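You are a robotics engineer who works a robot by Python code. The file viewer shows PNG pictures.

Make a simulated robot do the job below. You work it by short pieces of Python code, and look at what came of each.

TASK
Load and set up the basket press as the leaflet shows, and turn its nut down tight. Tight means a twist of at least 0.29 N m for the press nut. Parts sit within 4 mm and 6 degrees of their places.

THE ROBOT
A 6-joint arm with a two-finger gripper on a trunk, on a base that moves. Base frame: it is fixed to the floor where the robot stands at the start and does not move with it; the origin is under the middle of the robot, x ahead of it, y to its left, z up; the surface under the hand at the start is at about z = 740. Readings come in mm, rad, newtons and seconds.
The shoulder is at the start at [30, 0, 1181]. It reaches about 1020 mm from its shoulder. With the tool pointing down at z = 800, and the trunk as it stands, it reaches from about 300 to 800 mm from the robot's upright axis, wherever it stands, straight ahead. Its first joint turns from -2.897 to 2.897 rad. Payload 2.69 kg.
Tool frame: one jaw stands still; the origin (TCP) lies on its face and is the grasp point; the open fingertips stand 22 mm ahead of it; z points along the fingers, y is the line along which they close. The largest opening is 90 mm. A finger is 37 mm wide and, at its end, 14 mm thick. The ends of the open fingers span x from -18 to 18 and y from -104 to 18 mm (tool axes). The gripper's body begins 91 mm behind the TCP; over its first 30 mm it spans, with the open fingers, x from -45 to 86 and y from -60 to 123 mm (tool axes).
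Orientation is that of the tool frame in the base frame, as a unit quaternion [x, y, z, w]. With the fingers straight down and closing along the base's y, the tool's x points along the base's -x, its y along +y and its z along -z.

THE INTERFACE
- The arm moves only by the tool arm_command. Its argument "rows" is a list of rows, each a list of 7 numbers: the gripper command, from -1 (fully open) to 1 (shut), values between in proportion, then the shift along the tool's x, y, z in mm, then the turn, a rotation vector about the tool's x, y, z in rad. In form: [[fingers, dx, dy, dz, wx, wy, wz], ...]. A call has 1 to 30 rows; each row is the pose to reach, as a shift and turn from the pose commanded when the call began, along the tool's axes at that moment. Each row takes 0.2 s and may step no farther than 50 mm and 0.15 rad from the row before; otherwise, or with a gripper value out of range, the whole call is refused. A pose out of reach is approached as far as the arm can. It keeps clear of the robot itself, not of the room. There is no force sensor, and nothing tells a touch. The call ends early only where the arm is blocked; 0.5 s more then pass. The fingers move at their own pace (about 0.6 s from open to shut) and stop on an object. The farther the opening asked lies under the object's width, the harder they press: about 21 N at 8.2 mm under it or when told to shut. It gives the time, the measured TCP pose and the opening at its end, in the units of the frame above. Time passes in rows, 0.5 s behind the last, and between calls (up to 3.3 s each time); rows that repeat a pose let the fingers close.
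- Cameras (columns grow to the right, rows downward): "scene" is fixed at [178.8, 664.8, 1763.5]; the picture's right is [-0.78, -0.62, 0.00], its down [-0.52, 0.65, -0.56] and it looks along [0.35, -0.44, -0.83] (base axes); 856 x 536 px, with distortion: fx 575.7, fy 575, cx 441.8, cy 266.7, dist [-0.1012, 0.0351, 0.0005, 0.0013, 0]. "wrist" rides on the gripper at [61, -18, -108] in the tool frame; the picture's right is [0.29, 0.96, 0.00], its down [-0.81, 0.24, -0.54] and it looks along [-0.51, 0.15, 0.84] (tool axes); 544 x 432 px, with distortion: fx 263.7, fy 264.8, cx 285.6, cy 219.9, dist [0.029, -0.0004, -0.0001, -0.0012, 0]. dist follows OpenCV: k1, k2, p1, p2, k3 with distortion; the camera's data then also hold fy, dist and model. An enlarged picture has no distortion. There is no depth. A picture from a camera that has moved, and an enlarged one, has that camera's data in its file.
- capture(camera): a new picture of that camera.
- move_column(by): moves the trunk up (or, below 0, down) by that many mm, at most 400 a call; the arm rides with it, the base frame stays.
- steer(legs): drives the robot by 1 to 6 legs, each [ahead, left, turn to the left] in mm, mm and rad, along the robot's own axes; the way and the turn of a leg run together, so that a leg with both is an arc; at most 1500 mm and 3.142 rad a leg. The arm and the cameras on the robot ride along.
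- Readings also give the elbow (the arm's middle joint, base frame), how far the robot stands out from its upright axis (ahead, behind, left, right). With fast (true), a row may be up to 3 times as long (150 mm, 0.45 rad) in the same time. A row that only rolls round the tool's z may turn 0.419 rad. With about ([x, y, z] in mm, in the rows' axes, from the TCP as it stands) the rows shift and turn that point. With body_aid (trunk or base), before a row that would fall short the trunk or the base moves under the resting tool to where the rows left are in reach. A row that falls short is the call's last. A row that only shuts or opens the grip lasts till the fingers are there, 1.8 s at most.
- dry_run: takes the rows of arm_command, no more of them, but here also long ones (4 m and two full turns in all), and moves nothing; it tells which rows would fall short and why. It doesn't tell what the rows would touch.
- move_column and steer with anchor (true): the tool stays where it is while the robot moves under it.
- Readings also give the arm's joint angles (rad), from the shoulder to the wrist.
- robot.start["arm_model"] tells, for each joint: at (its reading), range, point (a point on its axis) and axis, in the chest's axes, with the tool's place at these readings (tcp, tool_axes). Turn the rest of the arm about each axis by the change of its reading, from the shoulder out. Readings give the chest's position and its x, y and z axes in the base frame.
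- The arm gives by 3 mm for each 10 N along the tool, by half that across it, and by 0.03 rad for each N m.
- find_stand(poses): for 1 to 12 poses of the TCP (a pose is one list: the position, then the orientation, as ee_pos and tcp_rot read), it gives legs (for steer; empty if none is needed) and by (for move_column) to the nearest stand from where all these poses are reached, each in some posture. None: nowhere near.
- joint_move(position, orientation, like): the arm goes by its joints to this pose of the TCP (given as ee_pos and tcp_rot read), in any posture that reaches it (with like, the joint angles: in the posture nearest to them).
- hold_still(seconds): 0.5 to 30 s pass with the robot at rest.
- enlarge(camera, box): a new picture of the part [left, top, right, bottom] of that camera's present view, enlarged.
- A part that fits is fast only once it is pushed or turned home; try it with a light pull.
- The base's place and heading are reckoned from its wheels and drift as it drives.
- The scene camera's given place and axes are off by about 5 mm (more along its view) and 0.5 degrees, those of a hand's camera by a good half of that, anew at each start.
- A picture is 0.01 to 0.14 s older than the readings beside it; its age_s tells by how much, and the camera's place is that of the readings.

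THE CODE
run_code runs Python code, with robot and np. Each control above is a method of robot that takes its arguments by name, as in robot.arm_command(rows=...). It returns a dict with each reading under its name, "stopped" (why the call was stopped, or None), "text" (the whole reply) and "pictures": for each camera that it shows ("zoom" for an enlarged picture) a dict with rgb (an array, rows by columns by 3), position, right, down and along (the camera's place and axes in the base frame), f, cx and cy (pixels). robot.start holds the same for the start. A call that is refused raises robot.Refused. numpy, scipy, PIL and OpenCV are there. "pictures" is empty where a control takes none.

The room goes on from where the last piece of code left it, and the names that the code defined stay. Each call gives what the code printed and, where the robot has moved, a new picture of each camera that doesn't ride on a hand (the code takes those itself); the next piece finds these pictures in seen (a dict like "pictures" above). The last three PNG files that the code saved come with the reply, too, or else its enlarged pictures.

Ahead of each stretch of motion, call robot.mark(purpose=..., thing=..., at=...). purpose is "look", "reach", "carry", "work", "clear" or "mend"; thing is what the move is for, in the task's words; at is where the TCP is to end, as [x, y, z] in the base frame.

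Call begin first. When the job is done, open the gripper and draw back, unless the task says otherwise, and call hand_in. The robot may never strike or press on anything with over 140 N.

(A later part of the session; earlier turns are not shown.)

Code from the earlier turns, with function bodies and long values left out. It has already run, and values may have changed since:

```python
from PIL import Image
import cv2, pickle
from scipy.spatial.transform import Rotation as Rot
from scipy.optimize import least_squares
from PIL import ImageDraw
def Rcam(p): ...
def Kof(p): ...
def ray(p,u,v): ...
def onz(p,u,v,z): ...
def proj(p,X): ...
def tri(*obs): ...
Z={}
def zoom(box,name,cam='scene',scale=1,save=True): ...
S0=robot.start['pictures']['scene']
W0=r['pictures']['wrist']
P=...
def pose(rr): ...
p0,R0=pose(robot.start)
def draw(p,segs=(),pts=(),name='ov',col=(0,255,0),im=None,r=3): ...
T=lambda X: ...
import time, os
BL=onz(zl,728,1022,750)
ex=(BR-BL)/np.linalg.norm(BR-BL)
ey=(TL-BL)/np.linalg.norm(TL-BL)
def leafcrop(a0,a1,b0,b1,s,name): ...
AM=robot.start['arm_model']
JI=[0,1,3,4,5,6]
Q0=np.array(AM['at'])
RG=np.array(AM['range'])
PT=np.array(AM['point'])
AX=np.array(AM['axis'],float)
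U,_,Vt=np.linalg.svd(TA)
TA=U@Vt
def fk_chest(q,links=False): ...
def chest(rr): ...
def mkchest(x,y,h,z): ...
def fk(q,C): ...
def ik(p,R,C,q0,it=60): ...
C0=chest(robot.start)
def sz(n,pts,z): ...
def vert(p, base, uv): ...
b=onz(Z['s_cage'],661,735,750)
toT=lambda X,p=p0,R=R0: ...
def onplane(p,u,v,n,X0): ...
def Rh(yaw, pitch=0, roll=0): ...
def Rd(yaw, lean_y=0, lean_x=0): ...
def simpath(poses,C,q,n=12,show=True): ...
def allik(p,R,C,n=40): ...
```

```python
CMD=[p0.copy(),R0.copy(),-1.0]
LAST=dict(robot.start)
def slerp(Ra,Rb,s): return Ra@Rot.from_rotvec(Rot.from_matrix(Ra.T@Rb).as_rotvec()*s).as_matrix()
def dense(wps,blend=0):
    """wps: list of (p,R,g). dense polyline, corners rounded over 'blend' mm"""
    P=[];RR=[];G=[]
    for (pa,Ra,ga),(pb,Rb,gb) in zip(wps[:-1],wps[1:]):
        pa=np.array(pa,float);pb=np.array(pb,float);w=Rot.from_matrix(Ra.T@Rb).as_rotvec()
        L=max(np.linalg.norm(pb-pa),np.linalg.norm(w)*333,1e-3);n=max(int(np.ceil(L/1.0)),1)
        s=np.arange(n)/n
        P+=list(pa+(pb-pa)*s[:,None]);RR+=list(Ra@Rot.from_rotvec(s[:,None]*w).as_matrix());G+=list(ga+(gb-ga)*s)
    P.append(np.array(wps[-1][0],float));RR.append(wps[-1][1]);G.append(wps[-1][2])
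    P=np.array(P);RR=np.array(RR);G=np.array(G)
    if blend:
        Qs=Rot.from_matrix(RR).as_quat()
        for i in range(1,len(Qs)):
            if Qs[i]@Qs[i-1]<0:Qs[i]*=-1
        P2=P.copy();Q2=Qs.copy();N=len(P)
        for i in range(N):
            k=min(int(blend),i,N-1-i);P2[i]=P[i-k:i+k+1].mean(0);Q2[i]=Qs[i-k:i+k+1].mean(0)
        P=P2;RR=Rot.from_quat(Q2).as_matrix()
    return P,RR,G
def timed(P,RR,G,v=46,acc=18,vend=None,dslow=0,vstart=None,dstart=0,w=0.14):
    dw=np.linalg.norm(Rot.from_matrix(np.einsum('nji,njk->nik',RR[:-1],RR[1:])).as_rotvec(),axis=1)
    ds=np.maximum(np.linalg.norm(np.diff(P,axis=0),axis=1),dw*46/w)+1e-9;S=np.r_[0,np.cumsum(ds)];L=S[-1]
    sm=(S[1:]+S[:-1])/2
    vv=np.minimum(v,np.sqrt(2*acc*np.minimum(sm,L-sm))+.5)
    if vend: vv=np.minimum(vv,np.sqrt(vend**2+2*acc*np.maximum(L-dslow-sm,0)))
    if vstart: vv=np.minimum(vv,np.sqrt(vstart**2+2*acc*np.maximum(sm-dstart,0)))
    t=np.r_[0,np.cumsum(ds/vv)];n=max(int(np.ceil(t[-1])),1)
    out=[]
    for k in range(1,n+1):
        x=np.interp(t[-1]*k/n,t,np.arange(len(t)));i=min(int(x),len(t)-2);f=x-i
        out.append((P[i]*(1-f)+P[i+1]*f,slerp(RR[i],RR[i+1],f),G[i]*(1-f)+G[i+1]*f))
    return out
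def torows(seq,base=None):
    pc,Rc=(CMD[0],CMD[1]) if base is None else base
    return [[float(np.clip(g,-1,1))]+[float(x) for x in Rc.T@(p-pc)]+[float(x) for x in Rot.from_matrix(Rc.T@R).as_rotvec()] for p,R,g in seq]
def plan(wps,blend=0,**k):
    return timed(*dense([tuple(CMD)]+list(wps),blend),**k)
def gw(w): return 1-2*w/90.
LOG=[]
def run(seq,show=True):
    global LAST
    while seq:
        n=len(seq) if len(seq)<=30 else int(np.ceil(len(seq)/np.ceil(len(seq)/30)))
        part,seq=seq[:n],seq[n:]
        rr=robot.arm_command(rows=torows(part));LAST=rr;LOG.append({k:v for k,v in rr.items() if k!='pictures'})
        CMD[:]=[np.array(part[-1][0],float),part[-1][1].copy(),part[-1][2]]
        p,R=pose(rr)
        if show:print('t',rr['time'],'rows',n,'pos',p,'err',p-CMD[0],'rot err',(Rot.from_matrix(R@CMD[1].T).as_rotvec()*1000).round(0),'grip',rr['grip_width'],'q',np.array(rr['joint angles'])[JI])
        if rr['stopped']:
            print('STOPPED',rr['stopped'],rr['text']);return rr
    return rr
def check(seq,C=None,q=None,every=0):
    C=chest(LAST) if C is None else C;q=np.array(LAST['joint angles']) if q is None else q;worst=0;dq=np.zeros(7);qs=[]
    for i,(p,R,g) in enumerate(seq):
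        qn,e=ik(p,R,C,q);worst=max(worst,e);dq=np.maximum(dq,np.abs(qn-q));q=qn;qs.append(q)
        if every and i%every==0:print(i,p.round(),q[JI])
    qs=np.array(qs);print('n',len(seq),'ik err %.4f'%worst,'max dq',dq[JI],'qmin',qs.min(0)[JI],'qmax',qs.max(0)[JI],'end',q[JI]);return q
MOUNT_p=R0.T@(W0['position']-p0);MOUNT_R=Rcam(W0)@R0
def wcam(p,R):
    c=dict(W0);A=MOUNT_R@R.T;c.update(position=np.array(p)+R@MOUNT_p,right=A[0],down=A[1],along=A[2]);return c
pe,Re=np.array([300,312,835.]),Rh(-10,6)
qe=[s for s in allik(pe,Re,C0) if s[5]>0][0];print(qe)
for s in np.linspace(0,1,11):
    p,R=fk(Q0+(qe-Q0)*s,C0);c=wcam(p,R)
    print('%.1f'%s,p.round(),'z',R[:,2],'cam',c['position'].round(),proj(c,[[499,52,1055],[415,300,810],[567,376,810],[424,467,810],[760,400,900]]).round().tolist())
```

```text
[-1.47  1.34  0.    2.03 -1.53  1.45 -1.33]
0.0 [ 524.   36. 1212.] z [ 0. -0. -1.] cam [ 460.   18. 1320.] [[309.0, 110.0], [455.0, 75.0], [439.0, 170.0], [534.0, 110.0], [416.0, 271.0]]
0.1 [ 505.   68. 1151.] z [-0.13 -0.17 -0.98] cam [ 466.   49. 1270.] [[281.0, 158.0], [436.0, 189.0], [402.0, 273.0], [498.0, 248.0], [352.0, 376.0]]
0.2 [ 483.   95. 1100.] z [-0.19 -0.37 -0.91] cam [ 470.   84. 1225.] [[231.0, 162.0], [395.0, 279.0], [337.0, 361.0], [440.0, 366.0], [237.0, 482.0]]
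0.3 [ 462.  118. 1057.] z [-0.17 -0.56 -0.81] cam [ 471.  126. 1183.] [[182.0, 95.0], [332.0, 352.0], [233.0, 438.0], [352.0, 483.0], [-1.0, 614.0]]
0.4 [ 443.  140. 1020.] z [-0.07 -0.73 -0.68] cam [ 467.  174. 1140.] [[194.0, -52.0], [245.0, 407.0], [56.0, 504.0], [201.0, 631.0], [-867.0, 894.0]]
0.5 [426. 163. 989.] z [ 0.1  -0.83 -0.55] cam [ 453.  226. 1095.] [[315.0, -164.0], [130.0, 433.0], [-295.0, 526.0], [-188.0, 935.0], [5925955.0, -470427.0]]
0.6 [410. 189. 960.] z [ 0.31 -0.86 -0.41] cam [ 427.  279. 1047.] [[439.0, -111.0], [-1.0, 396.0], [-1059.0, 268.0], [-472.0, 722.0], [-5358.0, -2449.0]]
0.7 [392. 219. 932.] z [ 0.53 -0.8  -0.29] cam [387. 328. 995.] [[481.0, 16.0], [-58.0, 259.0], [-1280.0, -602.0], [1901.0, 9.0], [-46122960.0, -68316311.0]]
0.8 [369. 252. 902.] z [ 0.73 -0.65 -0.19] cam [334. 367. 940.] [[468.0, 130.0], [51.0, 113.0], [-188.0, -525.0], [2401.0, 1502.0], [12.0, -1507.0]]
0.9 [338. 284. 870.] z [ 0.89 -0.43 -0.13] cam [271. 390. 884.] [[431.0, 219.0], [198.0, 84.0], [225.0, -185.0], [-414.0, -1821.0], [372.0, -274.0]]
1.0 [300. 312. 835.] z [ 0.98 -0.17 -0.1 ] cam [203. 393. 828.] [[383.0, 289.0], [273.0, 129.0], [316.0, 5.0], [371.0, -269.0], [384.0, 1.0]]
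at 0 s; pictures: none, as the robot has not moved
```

```python
def bez(Ps,s):
    Ps=[np.array(p,float) for p in Ps]
    while len(Ps)>1:Ps=[a*(1-s)+b*s for a,b in zip(Ps[:-1],Ps[1:])]
    return Ps[0]
pe,Re=np.array([295,314,838.]),Rh(-10,6)
qe=[s for s in allik(pe,Re,C0) if s[5]>0][0]
qa=Q0.copy();qa[0]=-0.85;qa[1]=.4;qa[3]=1.6;qa[5]=1.0;qa[6]=0.3
qb=qe.copy();qb[1]=0.75;qb[3]=1.9;qb[5]=1.2;qb[0]=-1.3;qb[4]=-1.35;qb[6]=-0.9
off0=p0-fk(Q0,C0)[0]
W=[]
for s in np.linspace(0,1,41):
    q=bez([Q0,qa,qb,qe],s);p,R=fk(q,C0);W.append((p+off0*(1-s),R,-1+(gw(44)+1)*s))
    if round(s*40)%4==0:
        c=wcam(p,R);print('%.1f'%s,p.round(),'z',R[:,2],'cam',c['position'].round(),proj(c,[[499,52,1055],[499,52,810],[415,300,810],[567,376,810],[424,467,810],[760,400,900]]).round().tolist())
```

```text
0.0 [ 524.   36. 1212.] z [ 0. -0. -1.] cam [ 460.   18. 1320.] [[309.0, 110.0], [298.0, 82.0], [455.0, 75.0], [439.0, 170.0], [534.0, 110.0], [416.0, 271.0]]
0.1 [ 526.  143. 1196.] z [ 0.02 -0.03 -1.  ] cam [ 465.  114. 1303.] [[207.0, 45.0], [251.0, 46.0], [411.0, 80.0], [385.0, 178.0], [480.0, 136.0], [344.0, 276.0]]
0.2 [ 504.  225. 1167.] z [ 0.04 -0.12 -0.99] cam [ 453.  191. 1278.] [[121.0, -58.0], [233.0, 15.0], [383.0, 110.0], [337.0, 200.0], [434.0, 188.0], [268.0, 288.0]]
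0.3 [ 471.  281. 1129.] z [ 0.09 -0.26 -0.96] cam [ 435.  250. 1246.] [[96.0, -231.0], [249.0, -6.0], [361.0, 149.0], [288.0, 221.0], [384.0, 245.0], [180.0, 284.0]]
0.4 [ 439.  316. 1088.] z [ 0.2  -0.41 -0.89] cam [ 417.  300. 1212.] [[214.0, -390.0], [294.0, 0.0], [335.0, 187.0], [235.0, 226.0], [318.0, 293.0], [79.0, 237.0]]
0.5 [ 411.  337. 1049.] z [ 0.36 -0.53 -0.77] cam [ 398.  349. 1174.] [[423.0, -333.0], [341.0, 44.0], [303.0, 216.0], [183.0, 206.0], [233.0, 319.0], [-11.0, 120.0]]
0.6 [ 388.  351. 1011.] z [ 0.54 -0.57 -0.62] cam [ 371.  398. 1127.] [[533.0, -119.0], [362.0, 111.0], [267.0, 229.0], [146.0, 157.0], [127.0, 304.0], [-15.0, -55.0]]
0.7 [366. 360. 972.] z [ 0.72 -0.53 -0.45] cam [ 332.  438. 1066.] [[533.0, 68.0], [353.0, 176.0], [235.0, 224.0], [147.0, 91.0], [22.0, 217.0], [111.0, -166.0]]
0.8 [342. 362. 929.] z [ 0.86 -0.42 -0.3 ] cam [284. 456. 991.] [[486.0, 188.0], [322.0, 223.0], [219.0, 201.0], [189.0, 38.0], [-13.0, 37.0], [261.0, -139.0]]
0.9 [317. 349. 883.] z [ 0.94 -0.29 -0.19] cam [236. 442. 909.] [[431.0, 257.0], [283.0, 247.0], [230.0, 167.0], [251.0, 13.0], [120.0, -165.0], [345.0, -59.0]]
1.0 [295. 314. 838.] z [ 0.98 -0.17 -0.1 ] cam [198. 395. 831.] [[380.0, 287.0], [246.0, 246.0], [270.0, 128.0], [313.0, 6.0], [361.0, -254.0], [381.0, 2.0]]
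at 0 s; pictures: none, as the robot has not moved
```

```python
PAN={}
def pano(cam,name,k=4,box=None,save=False):
    base=robot.capture(camera=cam);b=base['pictures'][cam];H,Wd=b['rgb'].shape[:2]
    x0,y0,x1,y1=box or (0,0,Wd,H)
    tw,th=Wd/k,H/k
    nx,ny=int(np.ceil((x1-x0)/(tw*.9))),int(np.ceil((y1-y0)/(th*.9)))
    tiles=[]
    for j in range(ny):
        for i in range(nx):
            a=x0+(x1-x0-tw)*(i/(nx-1) if nx>1 else .5);c=y0+(y1-y0-th)*(j/(ny-1) if ny>1 else .5)
            a=min(max(a,0),Wd-tw);c=min(max(c,0),H-th)
            tiles.append(robot.enlarge(camera=cam,box=[float(a),float(c),float(a+tw),float(c+th)])['pictures']['zoom'])
    f=b['f']*k
    lo=np.min([[-t['cx']/t['f']*f,-t['cy']/t['f']*f] for t in tiles],0);hi=np.max([[(t['rgb'].shape[1]-t['cx'])/t['f']*f,(t['rgb'].shape[0]-t['cy'])/t['f']*f] for t in tiles],0)
    cx,cy=-np.floor(lo);w,h=(np.ceil(hi)+[cx,cy]).astype(int)
    acc=np.zeros((h,w,3),'f4');ws=np.zeros((h,w),'f4')
    for t in tiles:
        s=f/t['f'];M=np.array([[s,0,cx-s*t['cx']],[0,s,cy-s*t['cy']]])
        hh,ww=t['rgb'].shape[:2];wt=np.outer(np.minimum(np.minimum(np.arange(hh),np.arange(hh)[::-1]),20),np.minimum(np.minimum(np.arange(ww),np.arange(ww)[::-1]),20)).astype('f4')
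        wt=cv2.warpAffine(wt,M,(w,h));acc+=cv2.warpAffine(t['rgb'],M,(w,h),flags=cv2.INTER_CUBIC,borderMode=cv2.BORDER_REPLICATE)*wt[...,None];ws+=wt
    im=(acc/np.maximum(ws,1e-6)[...,None]).clip(0,255).astype('u1')
    p=dict(rgb=im,position=np.array(b['position'],float),right=np.array(b['right']),down=np.array(b['down']),along=np.array(b['along']),f=f,cx=cx,cy=cy,cam=cam,tcp=pose(LAST),raw=b,grip=LAST['grip_width'])
    PAN[name]=p
    if save:Image.fromarray(im).save(name+'.png')
    return p
t0=time.time();p=pano('wrist','W0',4);print(p['rgb'].shape,time.time()-t0)
t0=time.time();p=pano('scene','S0',6,box=(150,0,720,536));print(p['rgb'].shape,time.time()-t0)
print({k:v for k,v in robot.capture(camera='wrist').items() if k!='pictures'})
Image.fromarray(p['rgb']).resize((p['rgb'].shape[1]//3,p['rgb'].shape[0]//3),Image.LANCZOS).save('a.png')
```

```text
(1704, 2129, 3) 37.05250668525696
(3372, 3597, 3) 117.04177665710449
{'stopped': None, 'text': 'taken', 'taken': ''}
at 0 s; pictures: a.png
```

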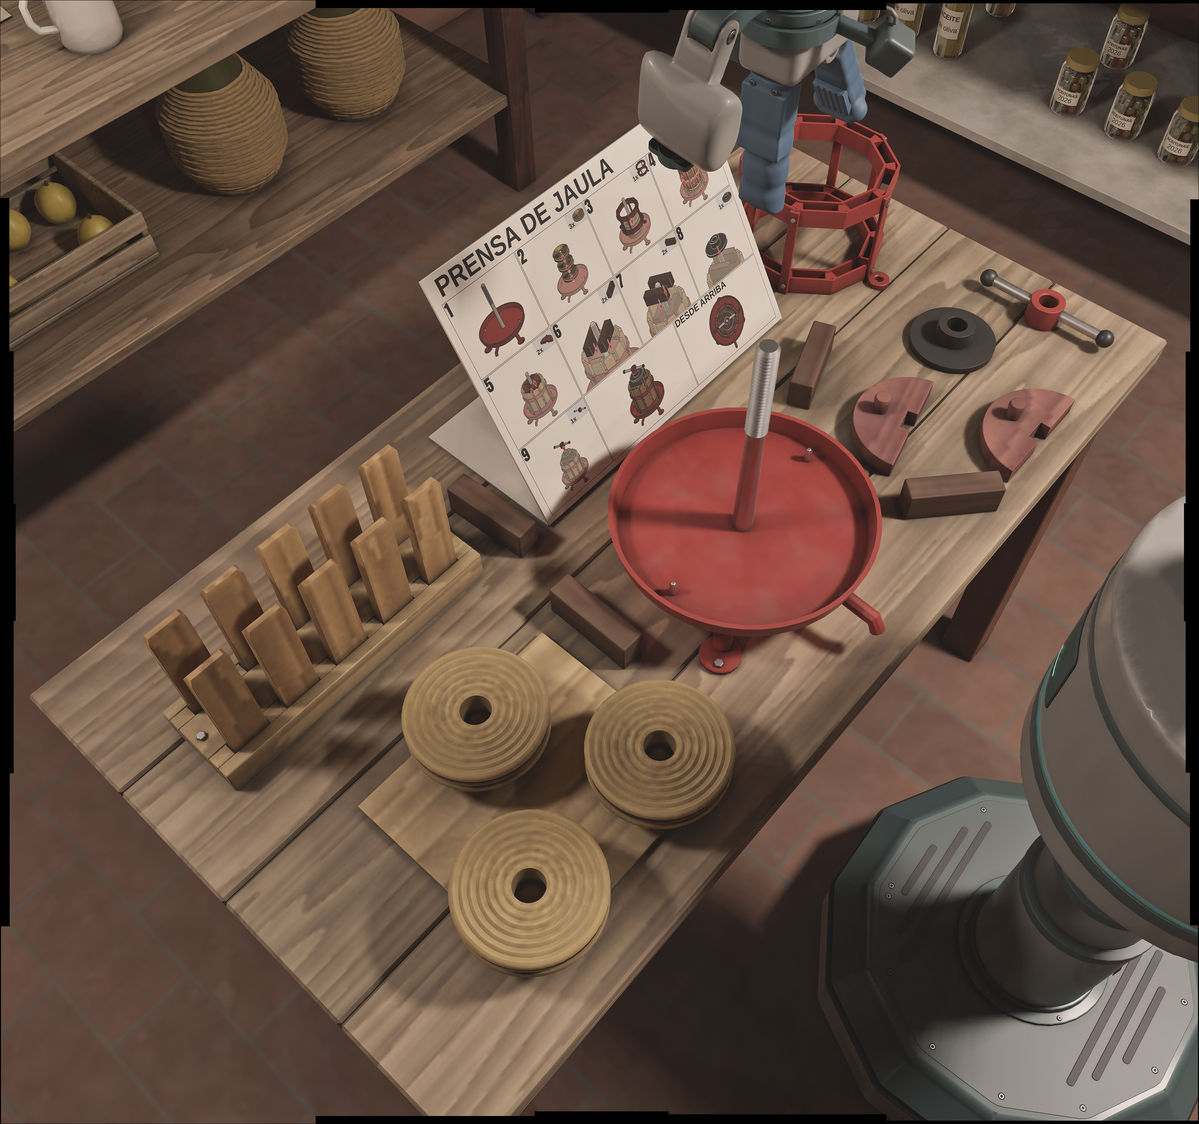

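```python
seq=plan(W[1:11]);check(seq)
print(robot.dry_run(rows=torows([W[i] for i in range(2,41,2)]))['text'])
robot.mark(purpose='reach',thing='first mat',at=[370,305,812])
run(seq)
p=pano('wrist','W1',4)
def show(p,name='a',s=.5):
    Image.fromarray(p['rgb']).resize((int(p['rgb'].shape[1]*s),int(p['rgb'].shape[0]*s)),Image.LANCZOS).save(name+'.png')
show(p)
```

```text
n 9 ik err 0.0001 max dq [0.09 0.03 0.01 0.04 0.01 0.03] qmin [-0.59  0.26  1.7  -0.21  1.1   0.01] qmax [-0.09  0.4   1.73 -0.    1.15  0.1 ] end [-0.59  0.4   1.7  -0.21  1.1   0.01]
would fall short: row 15, 16, 17, 18, 19, 20 (row 15: joint 6 at its end (1 is at the shoulder); short by 11.0 mm and 2.461 rad; another posture of the arm reaches the last pose; with body_aid the robot looks for a place from which the rows are in reach)
t 3.2 rows 9 pos [ 488.8  255.4 1149.7] err [-1.65 -0.77  2.09] rot err [ 2.  0. -0.] grip 79.0 q [-0.6   0.39  1.72 -0.22  1.09  0.01]
at 3 s; pictures: scene, a.png
```

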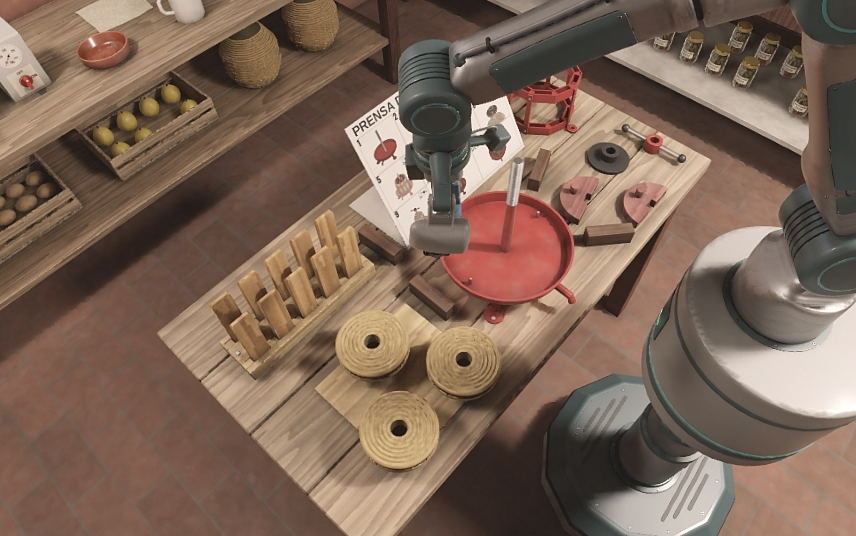

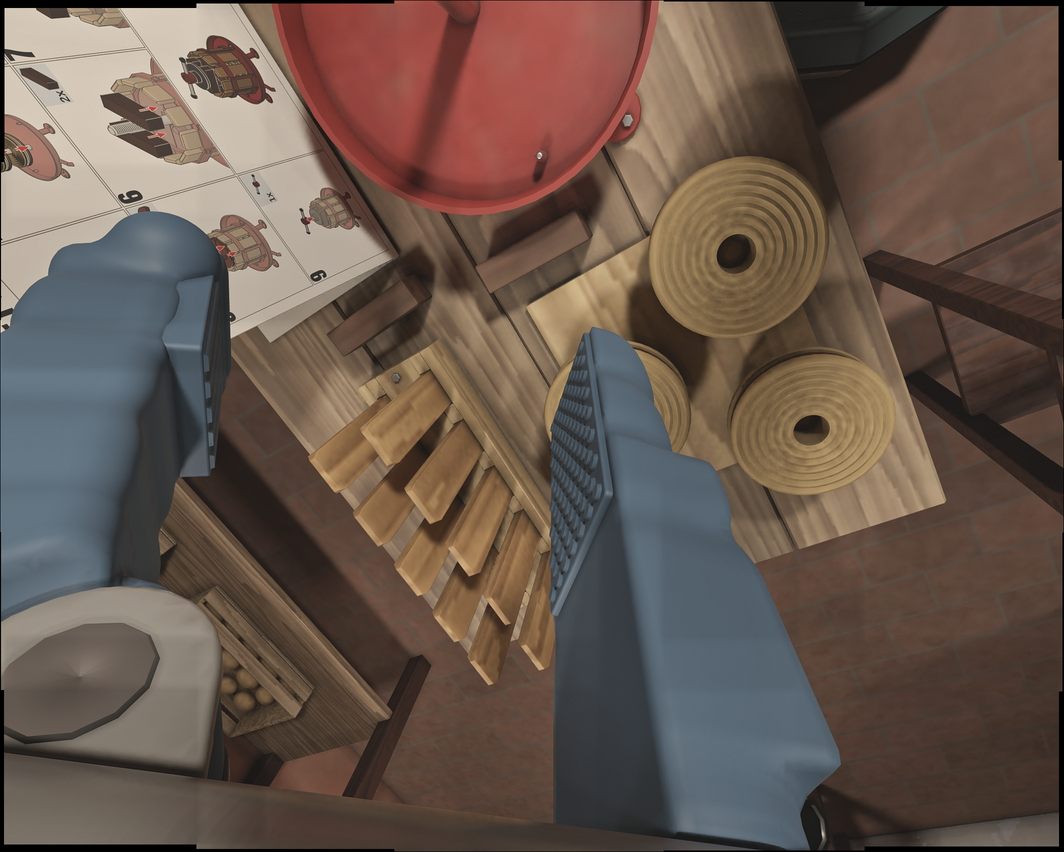

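```python
p=PAN['W1']
print('chair feet',onz(p,2*872,2*262,0),onz(p,2*915,2*378,0),'table corner',onz(p,2*944,2*502,750))
print({k:v for k,v in LAST.items() if k not in('pictures','text')})
seq=plan(W[11:]);check(seq,every=2)
d=robot.dry_run(rows=torows(seq[:30]));print(d)
```

```text
chair feet [127.37 617.5    0.  ] [138.95 912.15   0.  ] table corner [340.54 646.67 750.  ]
{'stopped': None, 'time': 3.2, 'ee_pos': [488.8, 255.4, 1149.7], 'tcp_rot': [-0.336, 0.937, -0.098, -0.003], 'grip_width': 79.0, 'joint angles': [-0.597, 0.387, 0.0, 1.721, -0.216, 1.094, 0.014], 'elbow': [189.2, 107.8, 1542.0], "joints allow a turn about the tool's z of": [2.967, -2.967], 'trunk travel left (down, up)': [-250.0, 290.0], 'robot x, y, heading': [-0.6, 2.1, -0.002], 'stands out': [563.0, 270.0, 402.0, 270.0], 'chest position': [3.2, 2.2, 1181.9], 'chest axes': [[1.0, 0.0, -0.0024], [0.0, 1.0, -0.0013], [0.0024, 0.0013, 1.0]]}
0 [ 488.  261. 1144.] [-0.61  0.41  1.71 -0.23  1.09 -0.  ]
2 [ 470.  286. 1124.] [-0.7   0.45  1.72 -0.32  1.1  -0.07]
4 [ 450.  307. 1100.] [-0.8   0.5   1.74 -0.43  1.11 -0.15]
6 [ 433.  322. 1077.] [-0.89  0.55  1.76 -0.54  1.12 -0.24]
8 [ 419.  333. 1056.] [-0.97  0.61  1.78 -0.65  1.14 -0.34]
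10 [ 406.  342. 1037.] [-1.04  0.66  1.8  -0.76  1.16 -0.44]
12 [ 394.  349. 1018.] [-1.1   0.72  1.83 -0.87  1.18 -0.54]
14 [383. 354. 998.] [-1.16  0.78  1.85 -0.98  1.2  -0.65]
16 [371. 359. 979.] [-1.22  0.85  1.88 -1.08  1.23 -0.75]
18 [359. 362. 958.] [-1.28  0.92  1.91 -1.18  1.26 -0.86]
20 [346. 363. 935.] [-1.33  1.    1.94 -1.27  1.3  -0.97]
22 [332. 359. 909.] [-1.37  1.08  1.96 -1.36  1.33 -1.08]
24 [317. 348. 881.] [-1.42  1.18  1.99 -1.44  1.38 -1.18]
26 [302. 328. 852.] [-1.46  1.28  2.02 -1.49  1.42 -1.29]
28 [295. 314. 838.] [-1.48  1.34  2.04 -1.51  1.45 -1.33]
n 29 ik err 0.0000 max dq [0.05 0.06 0.01 0.06 0.02 0.05] qmin [-1.48  0.41  1.71 -1.51  1.09 -1.33] qmax [-0.61  1.34  2.04 -0.23  1.45 -0.  ] end [-1.48  1.34  2.04 -1.51  1.45 -1.33]
{'stopped': None, 'text': 'would fall short: row 25, 26, 27, 28, 29 (row 25: joint 6 at its end (1 is at the shoulder); short by 9.0 mm and 2.374 rad; another posture of the arm reaches the last pose; with body_aid the robot looks for a place from which the rows are in reach)', 'would fall short': 'row 25, 26, 27, 28, 29 (row 25: joint 6 at its end (1 is at the shoulder); short by 9.0 mm and 2.374 rad; another posture of the arm reaches the last pose; with body_aid the robot looks for a place from which the rows are in reach)', 'pictures': {}}
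at 3 s; pictures: scene
```

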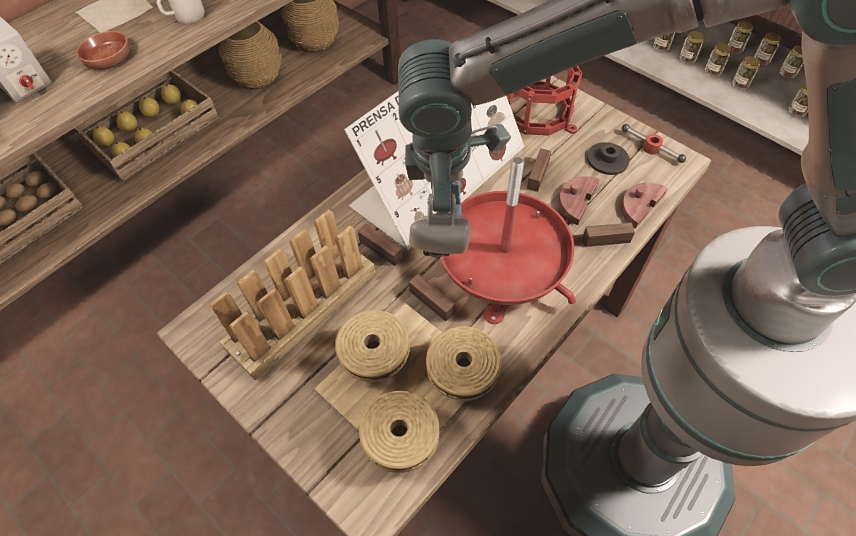

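```python
def dry(seq,base=None):
    d=robot.dry_run(rows=torows(seq,base));return d['text']
print([round(np.linalg.norm(r[4:]),2) for r in torows(seq)])
mid=[W[16],W[22],W[28]]
for p,R in [([295,314,838],Rh(-10,6)),([370,305,815],Rh(-10,6)),([317,348,881],W[36][1]),([320,350,838],Rh(-25,6)),([300,467,838],Rh(0,6)),([380,467,815],Rh(0,6)),([295,314,900],Rh(-10,6)),([522,376,815],Rh(0,4))]:
    print(p,dry(mid+[(np.array(p,float),R,0)]))
```

```text
[np.float64(0.04), np.float64(0.13), np.float64(0.26), np.float64(0.4), np.float64(0.54), np.float64(0.68), np.float64(0.81), np.float64(0.95), np.float64(1.09), np.float64(1.23), np.float64(1.36), np.float64(1.5), np.float64(1.64), np.float64(1.77), np.float64(1.91), np.float64(2.05), np.float64(2.18), np.float64(2.32), np.float64(2.45), np.float64(2.58), np.float64(2.71), np.float64(2.84), np.float64(2.97), np.float64(3.1), np.float64(3.06), np.float64(2.93), np.float64(2.82), np.float64(2.74), np.float64(2.71)]
[295, 314, 838] would fall short: row 4 (row 4: joint 6 at its end (1 is at the shoulder); short by 70.0 mm and 2.112 rad; another posture of the arm reaches the last pose; with body_aid the robot looks for a place from which the rows are in reach)
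[370, 305, 815] would fall short: row 4 (row 4: joint 6 at its end (1 is at the shoulder); short by 72.0 mm and 2.112 rad; another posture of the arm reaches the last pose; with body_aid the robot looks for a place from which the rows are in reach)
[317, 348, 881] would fall short: row 4 (row 4: joint 6 at its end (1 is at the shoulder); short by 47.0 mm and 2.356 rad; another posture of the arm reaches the last pose; with body_aid the robot looks for a place from which the rows are in reach)
[320, 350, 838] would fall short: row 4 (row 4: joint 6 at its end (1 is at the shoulder); short by 58.0 mm and 2.077 rad; another posture of the arm reaches the last pose; with body_aid the robot looks for a place from which the rows are in reach)
[300, 467, 838] would fall short: row 4 (row 4: joint 6 at its end (1 is at the shoulder); short by 75.0 mm and 1.955 rad; another posture of the arm reaches the last pose; with body_aid the robot looks for a place from which the rows are in reach)
[380, 467, 815] would fall short: row 4 (row 4: joint 6 at its end (1 is at the shoulder); short by 77.0 mm and 1.955 rad; another posture of the arm reaches the last pose; with body_aid the robot looks for a place from which the rows are in reach)
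[295, 314, 900] would fall short: row 4 (row 4: joint 6 at its end (1 is at the shoulder); short by 47.0 mm and 2.059 rad; another posture of the arm reaches the last pose; with body_aid the robot looks for a place from which the rows are in reach)
[522, 376, 815] would fall short: row 4 (row 4: joint 6 at its end (1 is at the shoulder); short by 92.0 mm and 2.007 rad; another posture of the arm reaches the last pose; with body_aid the robot looks for a place from which the rows are in reach)
at 3 s; pictures: scene
```

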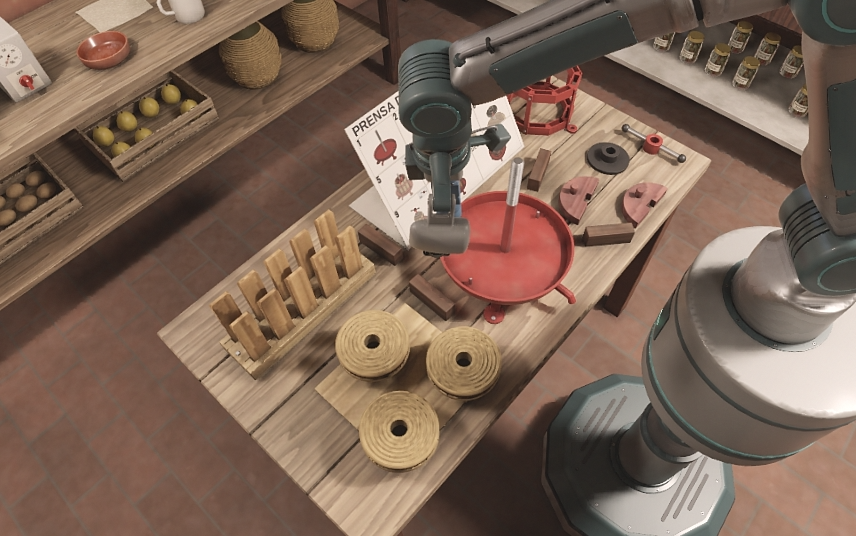

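```python
def torows(seq,base=None):
    pc,Rc=(CMD[0],CMD[1]) if base is None else base
    rows=[];prev=np.zeros(3)
    for p,R,g in seq:
        w=Rot.from_matrix(Rc.T@R).as_rotvec();n=np.linalg.norm(w)
        if n>1e-6:
            w=min([w*(1+2*np.pi*k/n) for k in(0,-1,1)],key=lambda a:np.linalg.norm(a-prev))
        prev=w
        rows.append([float(np.clip(g,-1,1))]+[float(x) for x in Rc.T@(np.array(p)-pc)]+[float(x) for x in w])
    return rows
print(dry(seq))
seq=plan(W[11:25]);check(seq)
run(seq)
show(pano('wrist','W2',4))
```

```text
every row is in reach
n 15 ik err 0.0001 max dq [0.05 0.03 0.01 0.06 0.01 0.05] qmin [-1.13  0.41  1.71 -0.91  1.09 -0.58] qmax [-0.61  0.75  1.84 -0.23  1.19 -0.  ] end [-1.13  0.75  1.84 -0.91  1.19 -0.58]
t 6.5 rows 15 pos [ 387.7  350.3 1011. ] err [-1.83 -0.75  0.83] rot err [-1. -3.  2.] grip 63.0 q [-1.13  0.73  1.85 -0.92  1.19 -0.58]
at 7 s; pictures: scene, a.png
```

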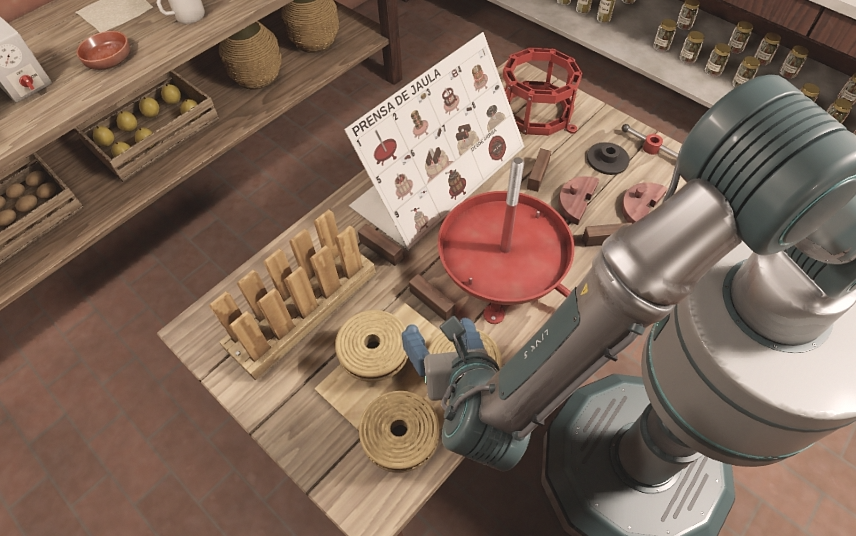

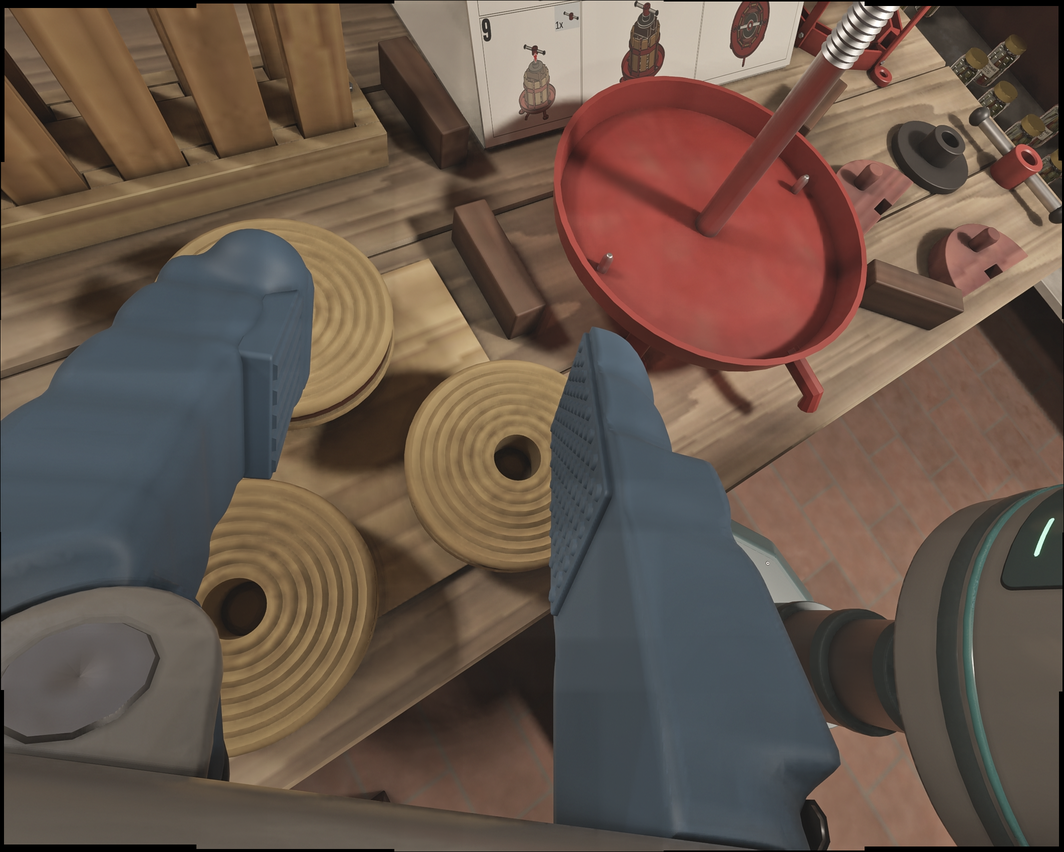

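```python
leafcrop(310,412,178,268,9,'l_4')
pano('scene','S0cage',6,box=(480,30,610,150))
seq=plan(W[25:]);check(seq)
run(seq)
show(pano('wrist','W3',4))
```

```text
n 17 ik err 0.0000 max dq [0.03 0.05 0.01 0.05 0.02 0.05] qmin [-1.48  0.75  1.84 -1.52  1.19 -1.33] qmax [-1.13  1.34  2.04 -0.93  1.45 -0.6 ] end [-1.48  1.34  2.04 -1.52  1.45 -1.33]
t 10.6 rows 17 pos [292.4 312.  839.8] err [-2.6 -2.   1.8] rot err [-1. -0.  4.] grip 44.6 q [-1.49  1.33  2.05 -1.51  1.45 -1.32]
at 11 s; pictures: scene, l_4.png, a.png
```

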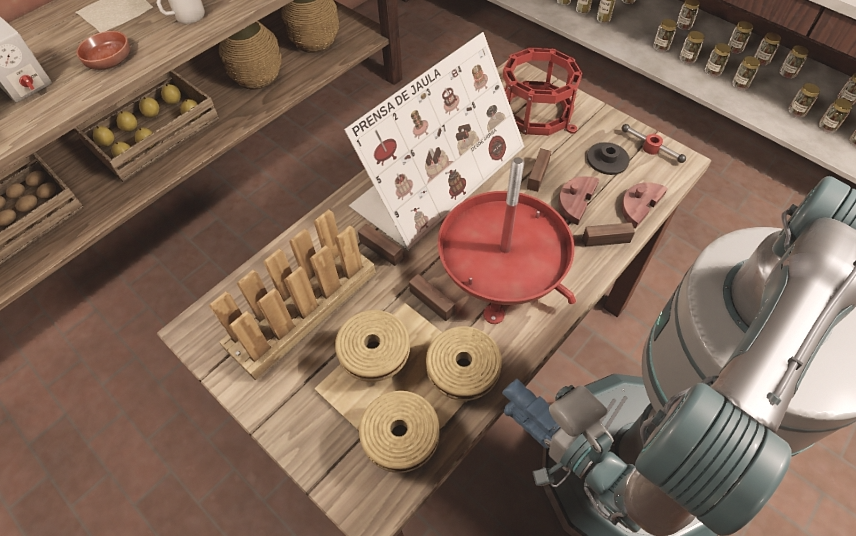

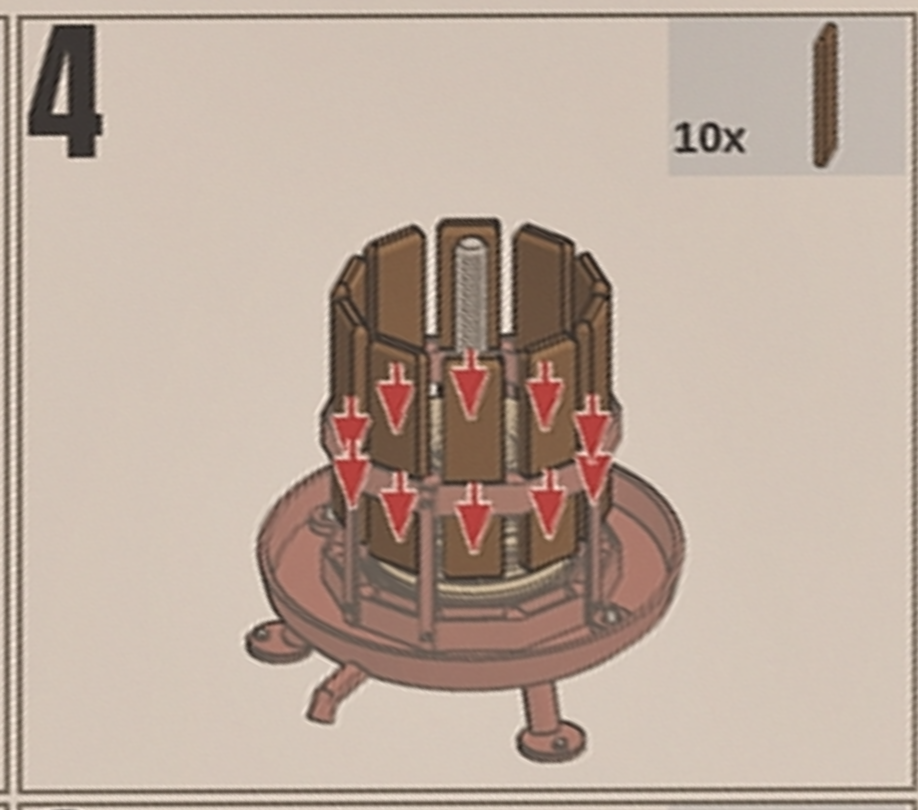

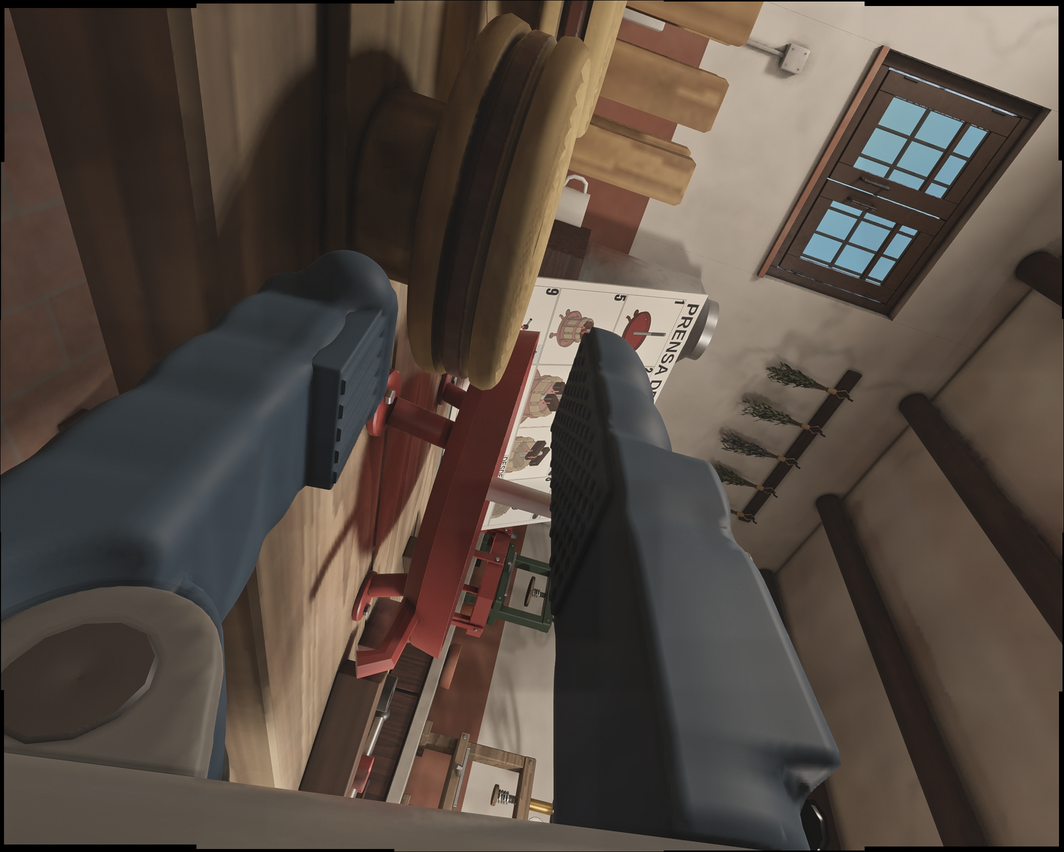

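```python
CAL={'wrist':np.zeros(6),'scene':np.zeros(6)}
def corr(p,d=None,extra=None):
    cam=p.get('cam') or ('scene' if abs(p['position'][2]-1763.5)<1 else 'wrist')
    d=CAL[cam] if d is None else d
    if extra is not None:d=d+extra
    R=Rcam(p);U,_,Vt=np.linalg.svd(R);R=U@Vt
    q=dict(p);R2=Rot.from_rotvec(d[3:]).as_matrix()@R
    q.update(position=np.array(p['position'])+R.T@d[:3],right=R2[0],down=R2[1],along=R2[2]);return q
def warp(p,O,a,b,A,B):
    X=O+A[...,None]*a+B[...,None]*b
    c=(X.reshape(-1,3)-p['position'])@Rcam(p).T
    uv=proj(p,X.reshape(-1,3));uv[c[:,2]<10]=-1e4
    uv=uv.reshape(A.shape+(2,)).astype('f4')
    return cv2.remap(p['rgb'],uv[...,0],uv[...,1],cv2.INTER_LINEAR)
def hp(im,s=6):
    g=np.log(cv2.cvtColor(im,cv2.COLOR_RGB2GRAY).astype('f4')+8);return cv2.GaussianBlur(g,(0,0),1.2)-cv2.GaussianBlur(g,(0,0),s)
def planematch(ref,others,O,a,b,ar,br,s=3,half=30,search=45,step=40,thr=.75,cams=None):
    cams=cams or {n:corr(PAN[n]) for n in [ref]+others}
    A,B=np.meshgrid(np.arange(*ar,1/s),np.arange(*br,1/s))
    I={n:hp(warp(cams[n],O,a,b,A,B)) for n in cams};out=[]
    m=half+search
    for y in range(m,A.shape[0]-m,step):
        for x in range(m,A.shape[1]-m,step):
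            t=I[ref][y-half:y+half+1,x-half:x+half+1]
            gx,gy=np.gradient(t);M=np.array([[np.mean(gx*gx),np.mean(gx*gy)],[np.mean(gx*gy),np.mean(gy*gy)]]);ev=np.linalg.eigvalsh(M)
            if ev[0]<1e-6 or ev[0]<.12*ev[1]:continue
            X=O+A[y,x]*a+B[y,x]*b;obs={ref:proj(cams[ref],X)[0]}
            for n in others:
                c=cv2.matchTemplate(I[n][y-m:y+m+1,x-m:x+m+1],t,cv2.TM_CCOEFF_NORMED);j,i=np.unravel_index(c.argmax(),c.shape)
                if c[j,i]<thr or min(i,j)==0 or max(i,j)==2*search:continue
                di=.5*(c[j,i-1]-c[j,i+1])/(c[j,i-1]-2*c[j,i]+c[j,i+1]);dj=.5*(c[j-1,i]-c[j+1,i])/(c[j-1,i]-2*c[j,i]+c[j+1,i])
                obs[n]=proj(cams[n],X+a*(i+di-search)/s+b*(j+dj-search)/s)[0]
            if len(obs)>1:out.append((X,obs))
    return out
Lm=planematch('S0',['W0','W1','W2','W3'],BL,ex,ey,(-25,445),(-25,320),search=60,step=50)
from collections import Counter
print(len(Lm),Counter(n for X,o in Lm for n in o))
A,B=np.meshgrid(np.arange(650,-560,-1.),np.arange(960,260,-1.))
ims=[warp(corr(PAN[n]),np.array([0,0,750.]),np.array([0,1.,0]),np.array([1.,0,0]),A,B) for n in['S0','W0','W1','W2']]
Image.fromarray(np.vstack([np.hstack(ims[:2]),np.hstack(ims[2:])])).resize((1694,980)).save('a.png')
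```

```text
256 Counter({'S0': 256, 'W0': 230, 'W1': 97, 'W3': 82, 'W2': 57})
at 11 s; pictures: a.png
```

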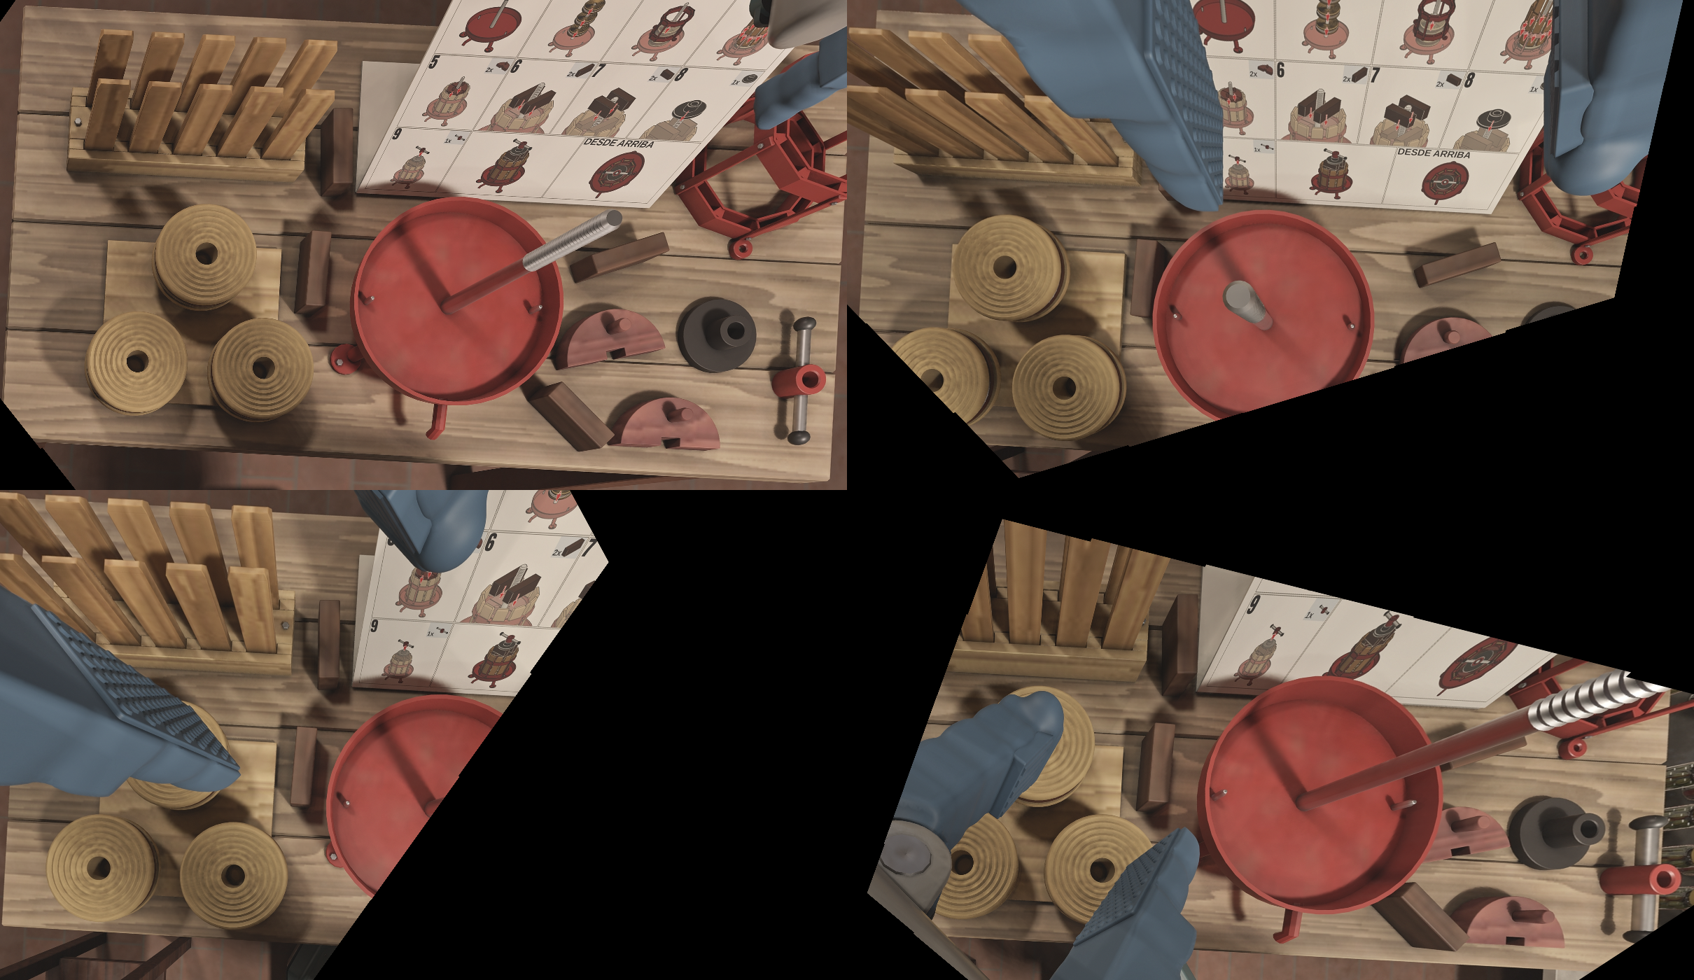

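```python
Tm=planematch('S0',['W0','W1','W2'],np.array([0,0,750.]),np.array([0,1.,0]),np.array([1.,0,0]),(-560,660),(270,960),s=2,half=30,search=36,step=36,thr=.8)
print(len(Tm),Counter(n for X,o in Tm for n in o))
from scipy.sparse import lil_matrix
def bundle(tracks,views,sig=.7,verbose=True,pn=(.4,.001)):
    # tracks: (X,obs,kind) kind 'T' = on the table plane. points are eliminated by triangulation
    wv=[v for v in views if PAN[v]['cam']=='wrist']
    idx={v:[i for i,t in enumerate(tracks) if v in t[1]] for v in views}
    UV={v:np.array([tracks[i][1][v] for i in idx[v]]) for v in views}
    isT=np.array([t[2]=='T' for t in tracks]);N=len(tracks)
    def cams(x):
        return {v:(corr(PAN[v],x[:6],x[13+6*wv.index(v):19+6*wv.index(v)]) if v in wv else corr(PAN[v],x[6:12])) for v in views}
    def solve(x):
        C=cams(x);A=np.zeros((N,3,3));b=np.zeros((N,3))
        X0=np.array([t[0] for t in tracks])
        for v in views:
            if not idx[v]:continue
            c=C[v];d=np.c_[(UV[v]-[c['cx'],c['cy']])/c['f'],np.ones(len(UV[v]))]@Rcam(c);d/=np.linalg.norm(d,axis=1)[:,None]
            w=(c['f']/np.linalg.norm(X0[idx[v]]-c['position'],axis=1))**2
            M=(np.eye(3)-d[:,:,None]*d[:,None,:])*w[:,None,None];A[idx[v]]+=M;b[idx[v]]+=M@c['position']
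        A[isT,2,2]+=1e3;b[isT,2]+=1e3*x[12]
        X=np.linalg.solve(A,b[...,None])[...,0];return C,X
    def res(x,split=False):
        C,X=solve(x);r={v:(proj(C[v],X[idx[v]])-UV[v]) for v in views if idx[v]}
        if split:return r,X,C
        e=np.concatenate([a.ravel() for a in r.values()])/sig
        e=np.sign(e)*np.sqrt(2*np.log1p(e*e/2))*.5
        pri=np.r_[x[:3]/3,x[3:6]/.005,x[6:9]/[5,5,8],x[9:12]/.009,(x[13:].reshape(-1,6)/([pn[0]]*3+[pn[1]]*3)).ravel()]
        return np.r_[e,pri]
    x=np.r_[CAL['wrist'],CAL['scene'],750,np.zeros(6*len(wv))]
    sc=np.r_[[1]*3,[.002]*3,[1]*3,[.002]*3,1,([.3]*3+[.001]*3)*len(wv)]
    o=least_squares(res,x,x_scale=sc);x=o.x;r,X,C=res(x,True)
    sd=np.sqrt(np.diag(np.linalg.inv(o.jac.T@o.jac)))
    if verbose:
        f=lambda a:np.r_[a[:3],a[3:]*1000]
        print('wrist',f(x[:6]),'+-',f(sd[:6]));print('scene',f(x[6:12]),'+-',f(sd[6:12]));print('table',x[12],sd[12])
        for v in r:print(v,len(r[v]),'med res',np.median(np.linalg.norm(r[v],axis=1)).round(2),f(x[13+6*wv.index(v):19+6*wv.index(v)]) if v in wv else '')
    err=np.zeros(N)
    for v in r:err[idx[v]]=np.maximum(err[idx[v]],np.linalg.norm(r[v],axis=1))
    return x,X,C,err
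TR=[(X,o,'L') for X,o in Lm]+[(X,o,'T') for X,o in Tm]
V=['S0','W0','W1','W2','W3']
x,XX,CC,err=bundle(TR,V,sig=3)
TR=[t for t,e in zip(TR,err) if e<4];print(len(TR),Counter(t[2] for t in TR))
CAL['wrist']=x[:6];CAL['scene']=x[6:12]
x,XX,CC,err=bundle(TR,V,sig=.7)
```

```text
238 Counter({'S0': 238, 'W2': 155, 'W0': 78, 'W1': 51})
wrist [-1.66 -3.72 -0.78  5.02 -1.65 -4.48] +- [1.16 1.29 1.87 2.12 1.6  2.75]
scene [ 0.47  1.07 -3.15  6.09 -1.16 -6.92] +- [2.59 2.9  4.02 2.34 2.21 3.13]
table 744.8101443666849 2.2368063440569066
S0 494 med res 0.9 
W0 308 med res 0.41 [ 0.13  0.03 -0.22 -0.02 -0.86 -0.13]
W1 148 med res 1.2 [ 0.24  0.03  0.   -0.15 -1.21  0.15]
W2 212 med res 6.36 [-0.26 -0.36  0.17 -0.6   1.39 -0.24]
W3 82 med res 0.59 [-0.15  0.23  0.04  0.97  0.62  0.04]
323 Counter({'L': 231, 'T': 92})
wrist [-2.37 -1.39 -2.25  1.51 -3.09 -3.15] +- [0.69 0.78 1.52 1.07 0.92 1.45]
scene [ 4.08  3.72 -8.73  4.05  1.92 -6.32] +- [1.22 1.21 3.37 0.98 1.01 1.6 ]
table 741.5011321873453 1.202881217536575
S0 323 med res 0.13 
W0 244 med res 0.12 [ 0.05  0.19  0.02  0.39  0.14 -0.22]
W1 98 med res 0.18 [ 0.35 -0.16  0.19 -0.38 -1.79  0.26]
W2 86 med res 0.33 [-0.23 -0.41 -0.24 -1.42  0.71 -0.07]
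W3 71 med res 0.15 [-0.2   0.35 -0.01  1.48  0.82 -0.1 ]
at 11 s; pictures: none, as the robot has not moved
```

```python
CAL['wrist']=x[:6];CAL['scene']=x[6:12];ZT=x[12]
def fitleaf():
    Xl=XX[[t[2]=='L' for t in TR]];c=Xl.mean(0);n=np.linalg.svd(Xl-c)[2][2]
    for _ in range(3):
        k=np.abs((Xl-c)@n)<1.5;c=Xl[k].mean(0);n=np.linalg.svd(Xl[k]-c)[2][2]
    a=np.cross([0,0,1],n);a/=np.linalg.norm(a);a*=np.sign(-a[1]);b=np.cross(n,a);b*=np.sign(b[2])
    print('leaf rms',np.std((Xl[k]-c)@n),k.sum(),n)
    return onplane(corr(Z['s_leaf']),728,1022,n,c),a,b
LO,La,Lb=fitleaf();print(LO,La,Lb)
Lm=planematch('S0',['W0','W1','W2','W3'],LO,La,Lb,(-5,425),(-5,302),search=10,step=60,cams=CC,thr=.85)
Tm=planematch('S0',['W0','W1','W2'],np.array([0,0,ZT]),np.array([0,1.,0]),np.array([1.,0,0]),(-560,680),(270,960),s=2,half=24,search=8,step=24,thr=.85,cams=CC)
print(Counter(n for X,o in Lm for n in o),Counter(n for X,o in Tm for n in o))
MONT={}
def montage(pts,views,half=12,cell=200,name='m',cams=None):
    # half: half-size of the crop in mm at the point
    im=Image.new('RGB',(cell*len(pts),cell*len(views)));d=ImageDraw.Draw(im);MONT.clear()
    for i,(k,X) in enumerate(pts.items()):
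        for j,v in enumerate(views):
            c=(cams or {}).get(v) or corr(PAN[v]);u,w=proj(c,X)[0];dep=(np.array(X)-c['position'])@c['along']
            if dep<0 or not(0<u<c['rgb'].shape[1] and 0<w<c['rgb'].shape[0]):continue
            s=cell/2/(half*c['f']/dep);M=np.array([[s,0,cell/2-s*u],[0,s,cell/2-s*w]])
            im.paste(Image.fromarray(cv2.warpAffine(c['rgb'],M,(cell,cell),flags=cv2.INTER_CUBIC)),(i*cell,j*cell))
            MONT[i,j]=(k,v,u,w,s,cell);cx,cy=i*cell+cell/2,j*cell+cell/2
            for dx,dy in((1,0),(-1,0),(0,1),(0,-1)):d.line([cx+dx*6,cy+dy*6,cx+dx*14,cy+dy*14],fill=(0,255,0))
            d.text((i*cell+3,j*cell+2),k+' '+v,fill=(255,255,0))
    im.save(name+'.png')
MAN={}
def picks(L):
    cell=next(iter(MONT.values()))[5]
    for a,b in L:
        k,v,u,w,s,_=MONT[int(a//cell),int(b//cell)];MAN.setdefault(k,{})[v]=np.array([u+(a%cell-cell/2)/s,w+(b%cell-cell/2)/s])
G={k:tri(*[(corr(p),u,v) for p,u,v in o])[0] for k,o in P.items()};print(G)
G['foot']=onz(corr(Z['s_pan']),565,750,ZT+8)
montage({k:G[k] for k in['sp_top','pinR','pinL','lug','foot','board_c','knob1']},['S0','W0','W1','W2'],half=14,cell=240,cams=CC)
```

```text
leaf rms 0.1751385978223234 230 [-0.86  0.05  0.5 ]
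[680.06 147.68 748.08] [-0.06 -1.    0.  ] [ 0.5  -0.03  0.87]
Counter({'S0': 180, 'W0': 162, 'W1': 63, 'W3': 49, 'W2': 27}) Counter({'S0': 323, 'W2': 213, 'W0': 113, 'W1': 82})
{'sp_top': array([ 496.53,   50.2 , 1059.71]), 'pinR': array([489.48, -61.11, 819.53]), 'pinL': array([502.54, 161.91, 817.74]), 'knob1': array([ 476.53, -202.11,  785.89]), 'lug': array([ 594.15, -403.29,  749.01]), 'matA': array([411.03, 305.1 , 812.68]), 'matB': array([565.34, 381.13, 812.54]), 'matC': array([420.71, 474.45, 812.82]), 'board_c': array([596.3 , 255.07, 751.05]), 'leaf_c': array([ 653.36, -270.4 ,  748.72]), 'bolt': array([ 679.91, -311.73,  754.22])}
at 11 s; pictures: m.png
```

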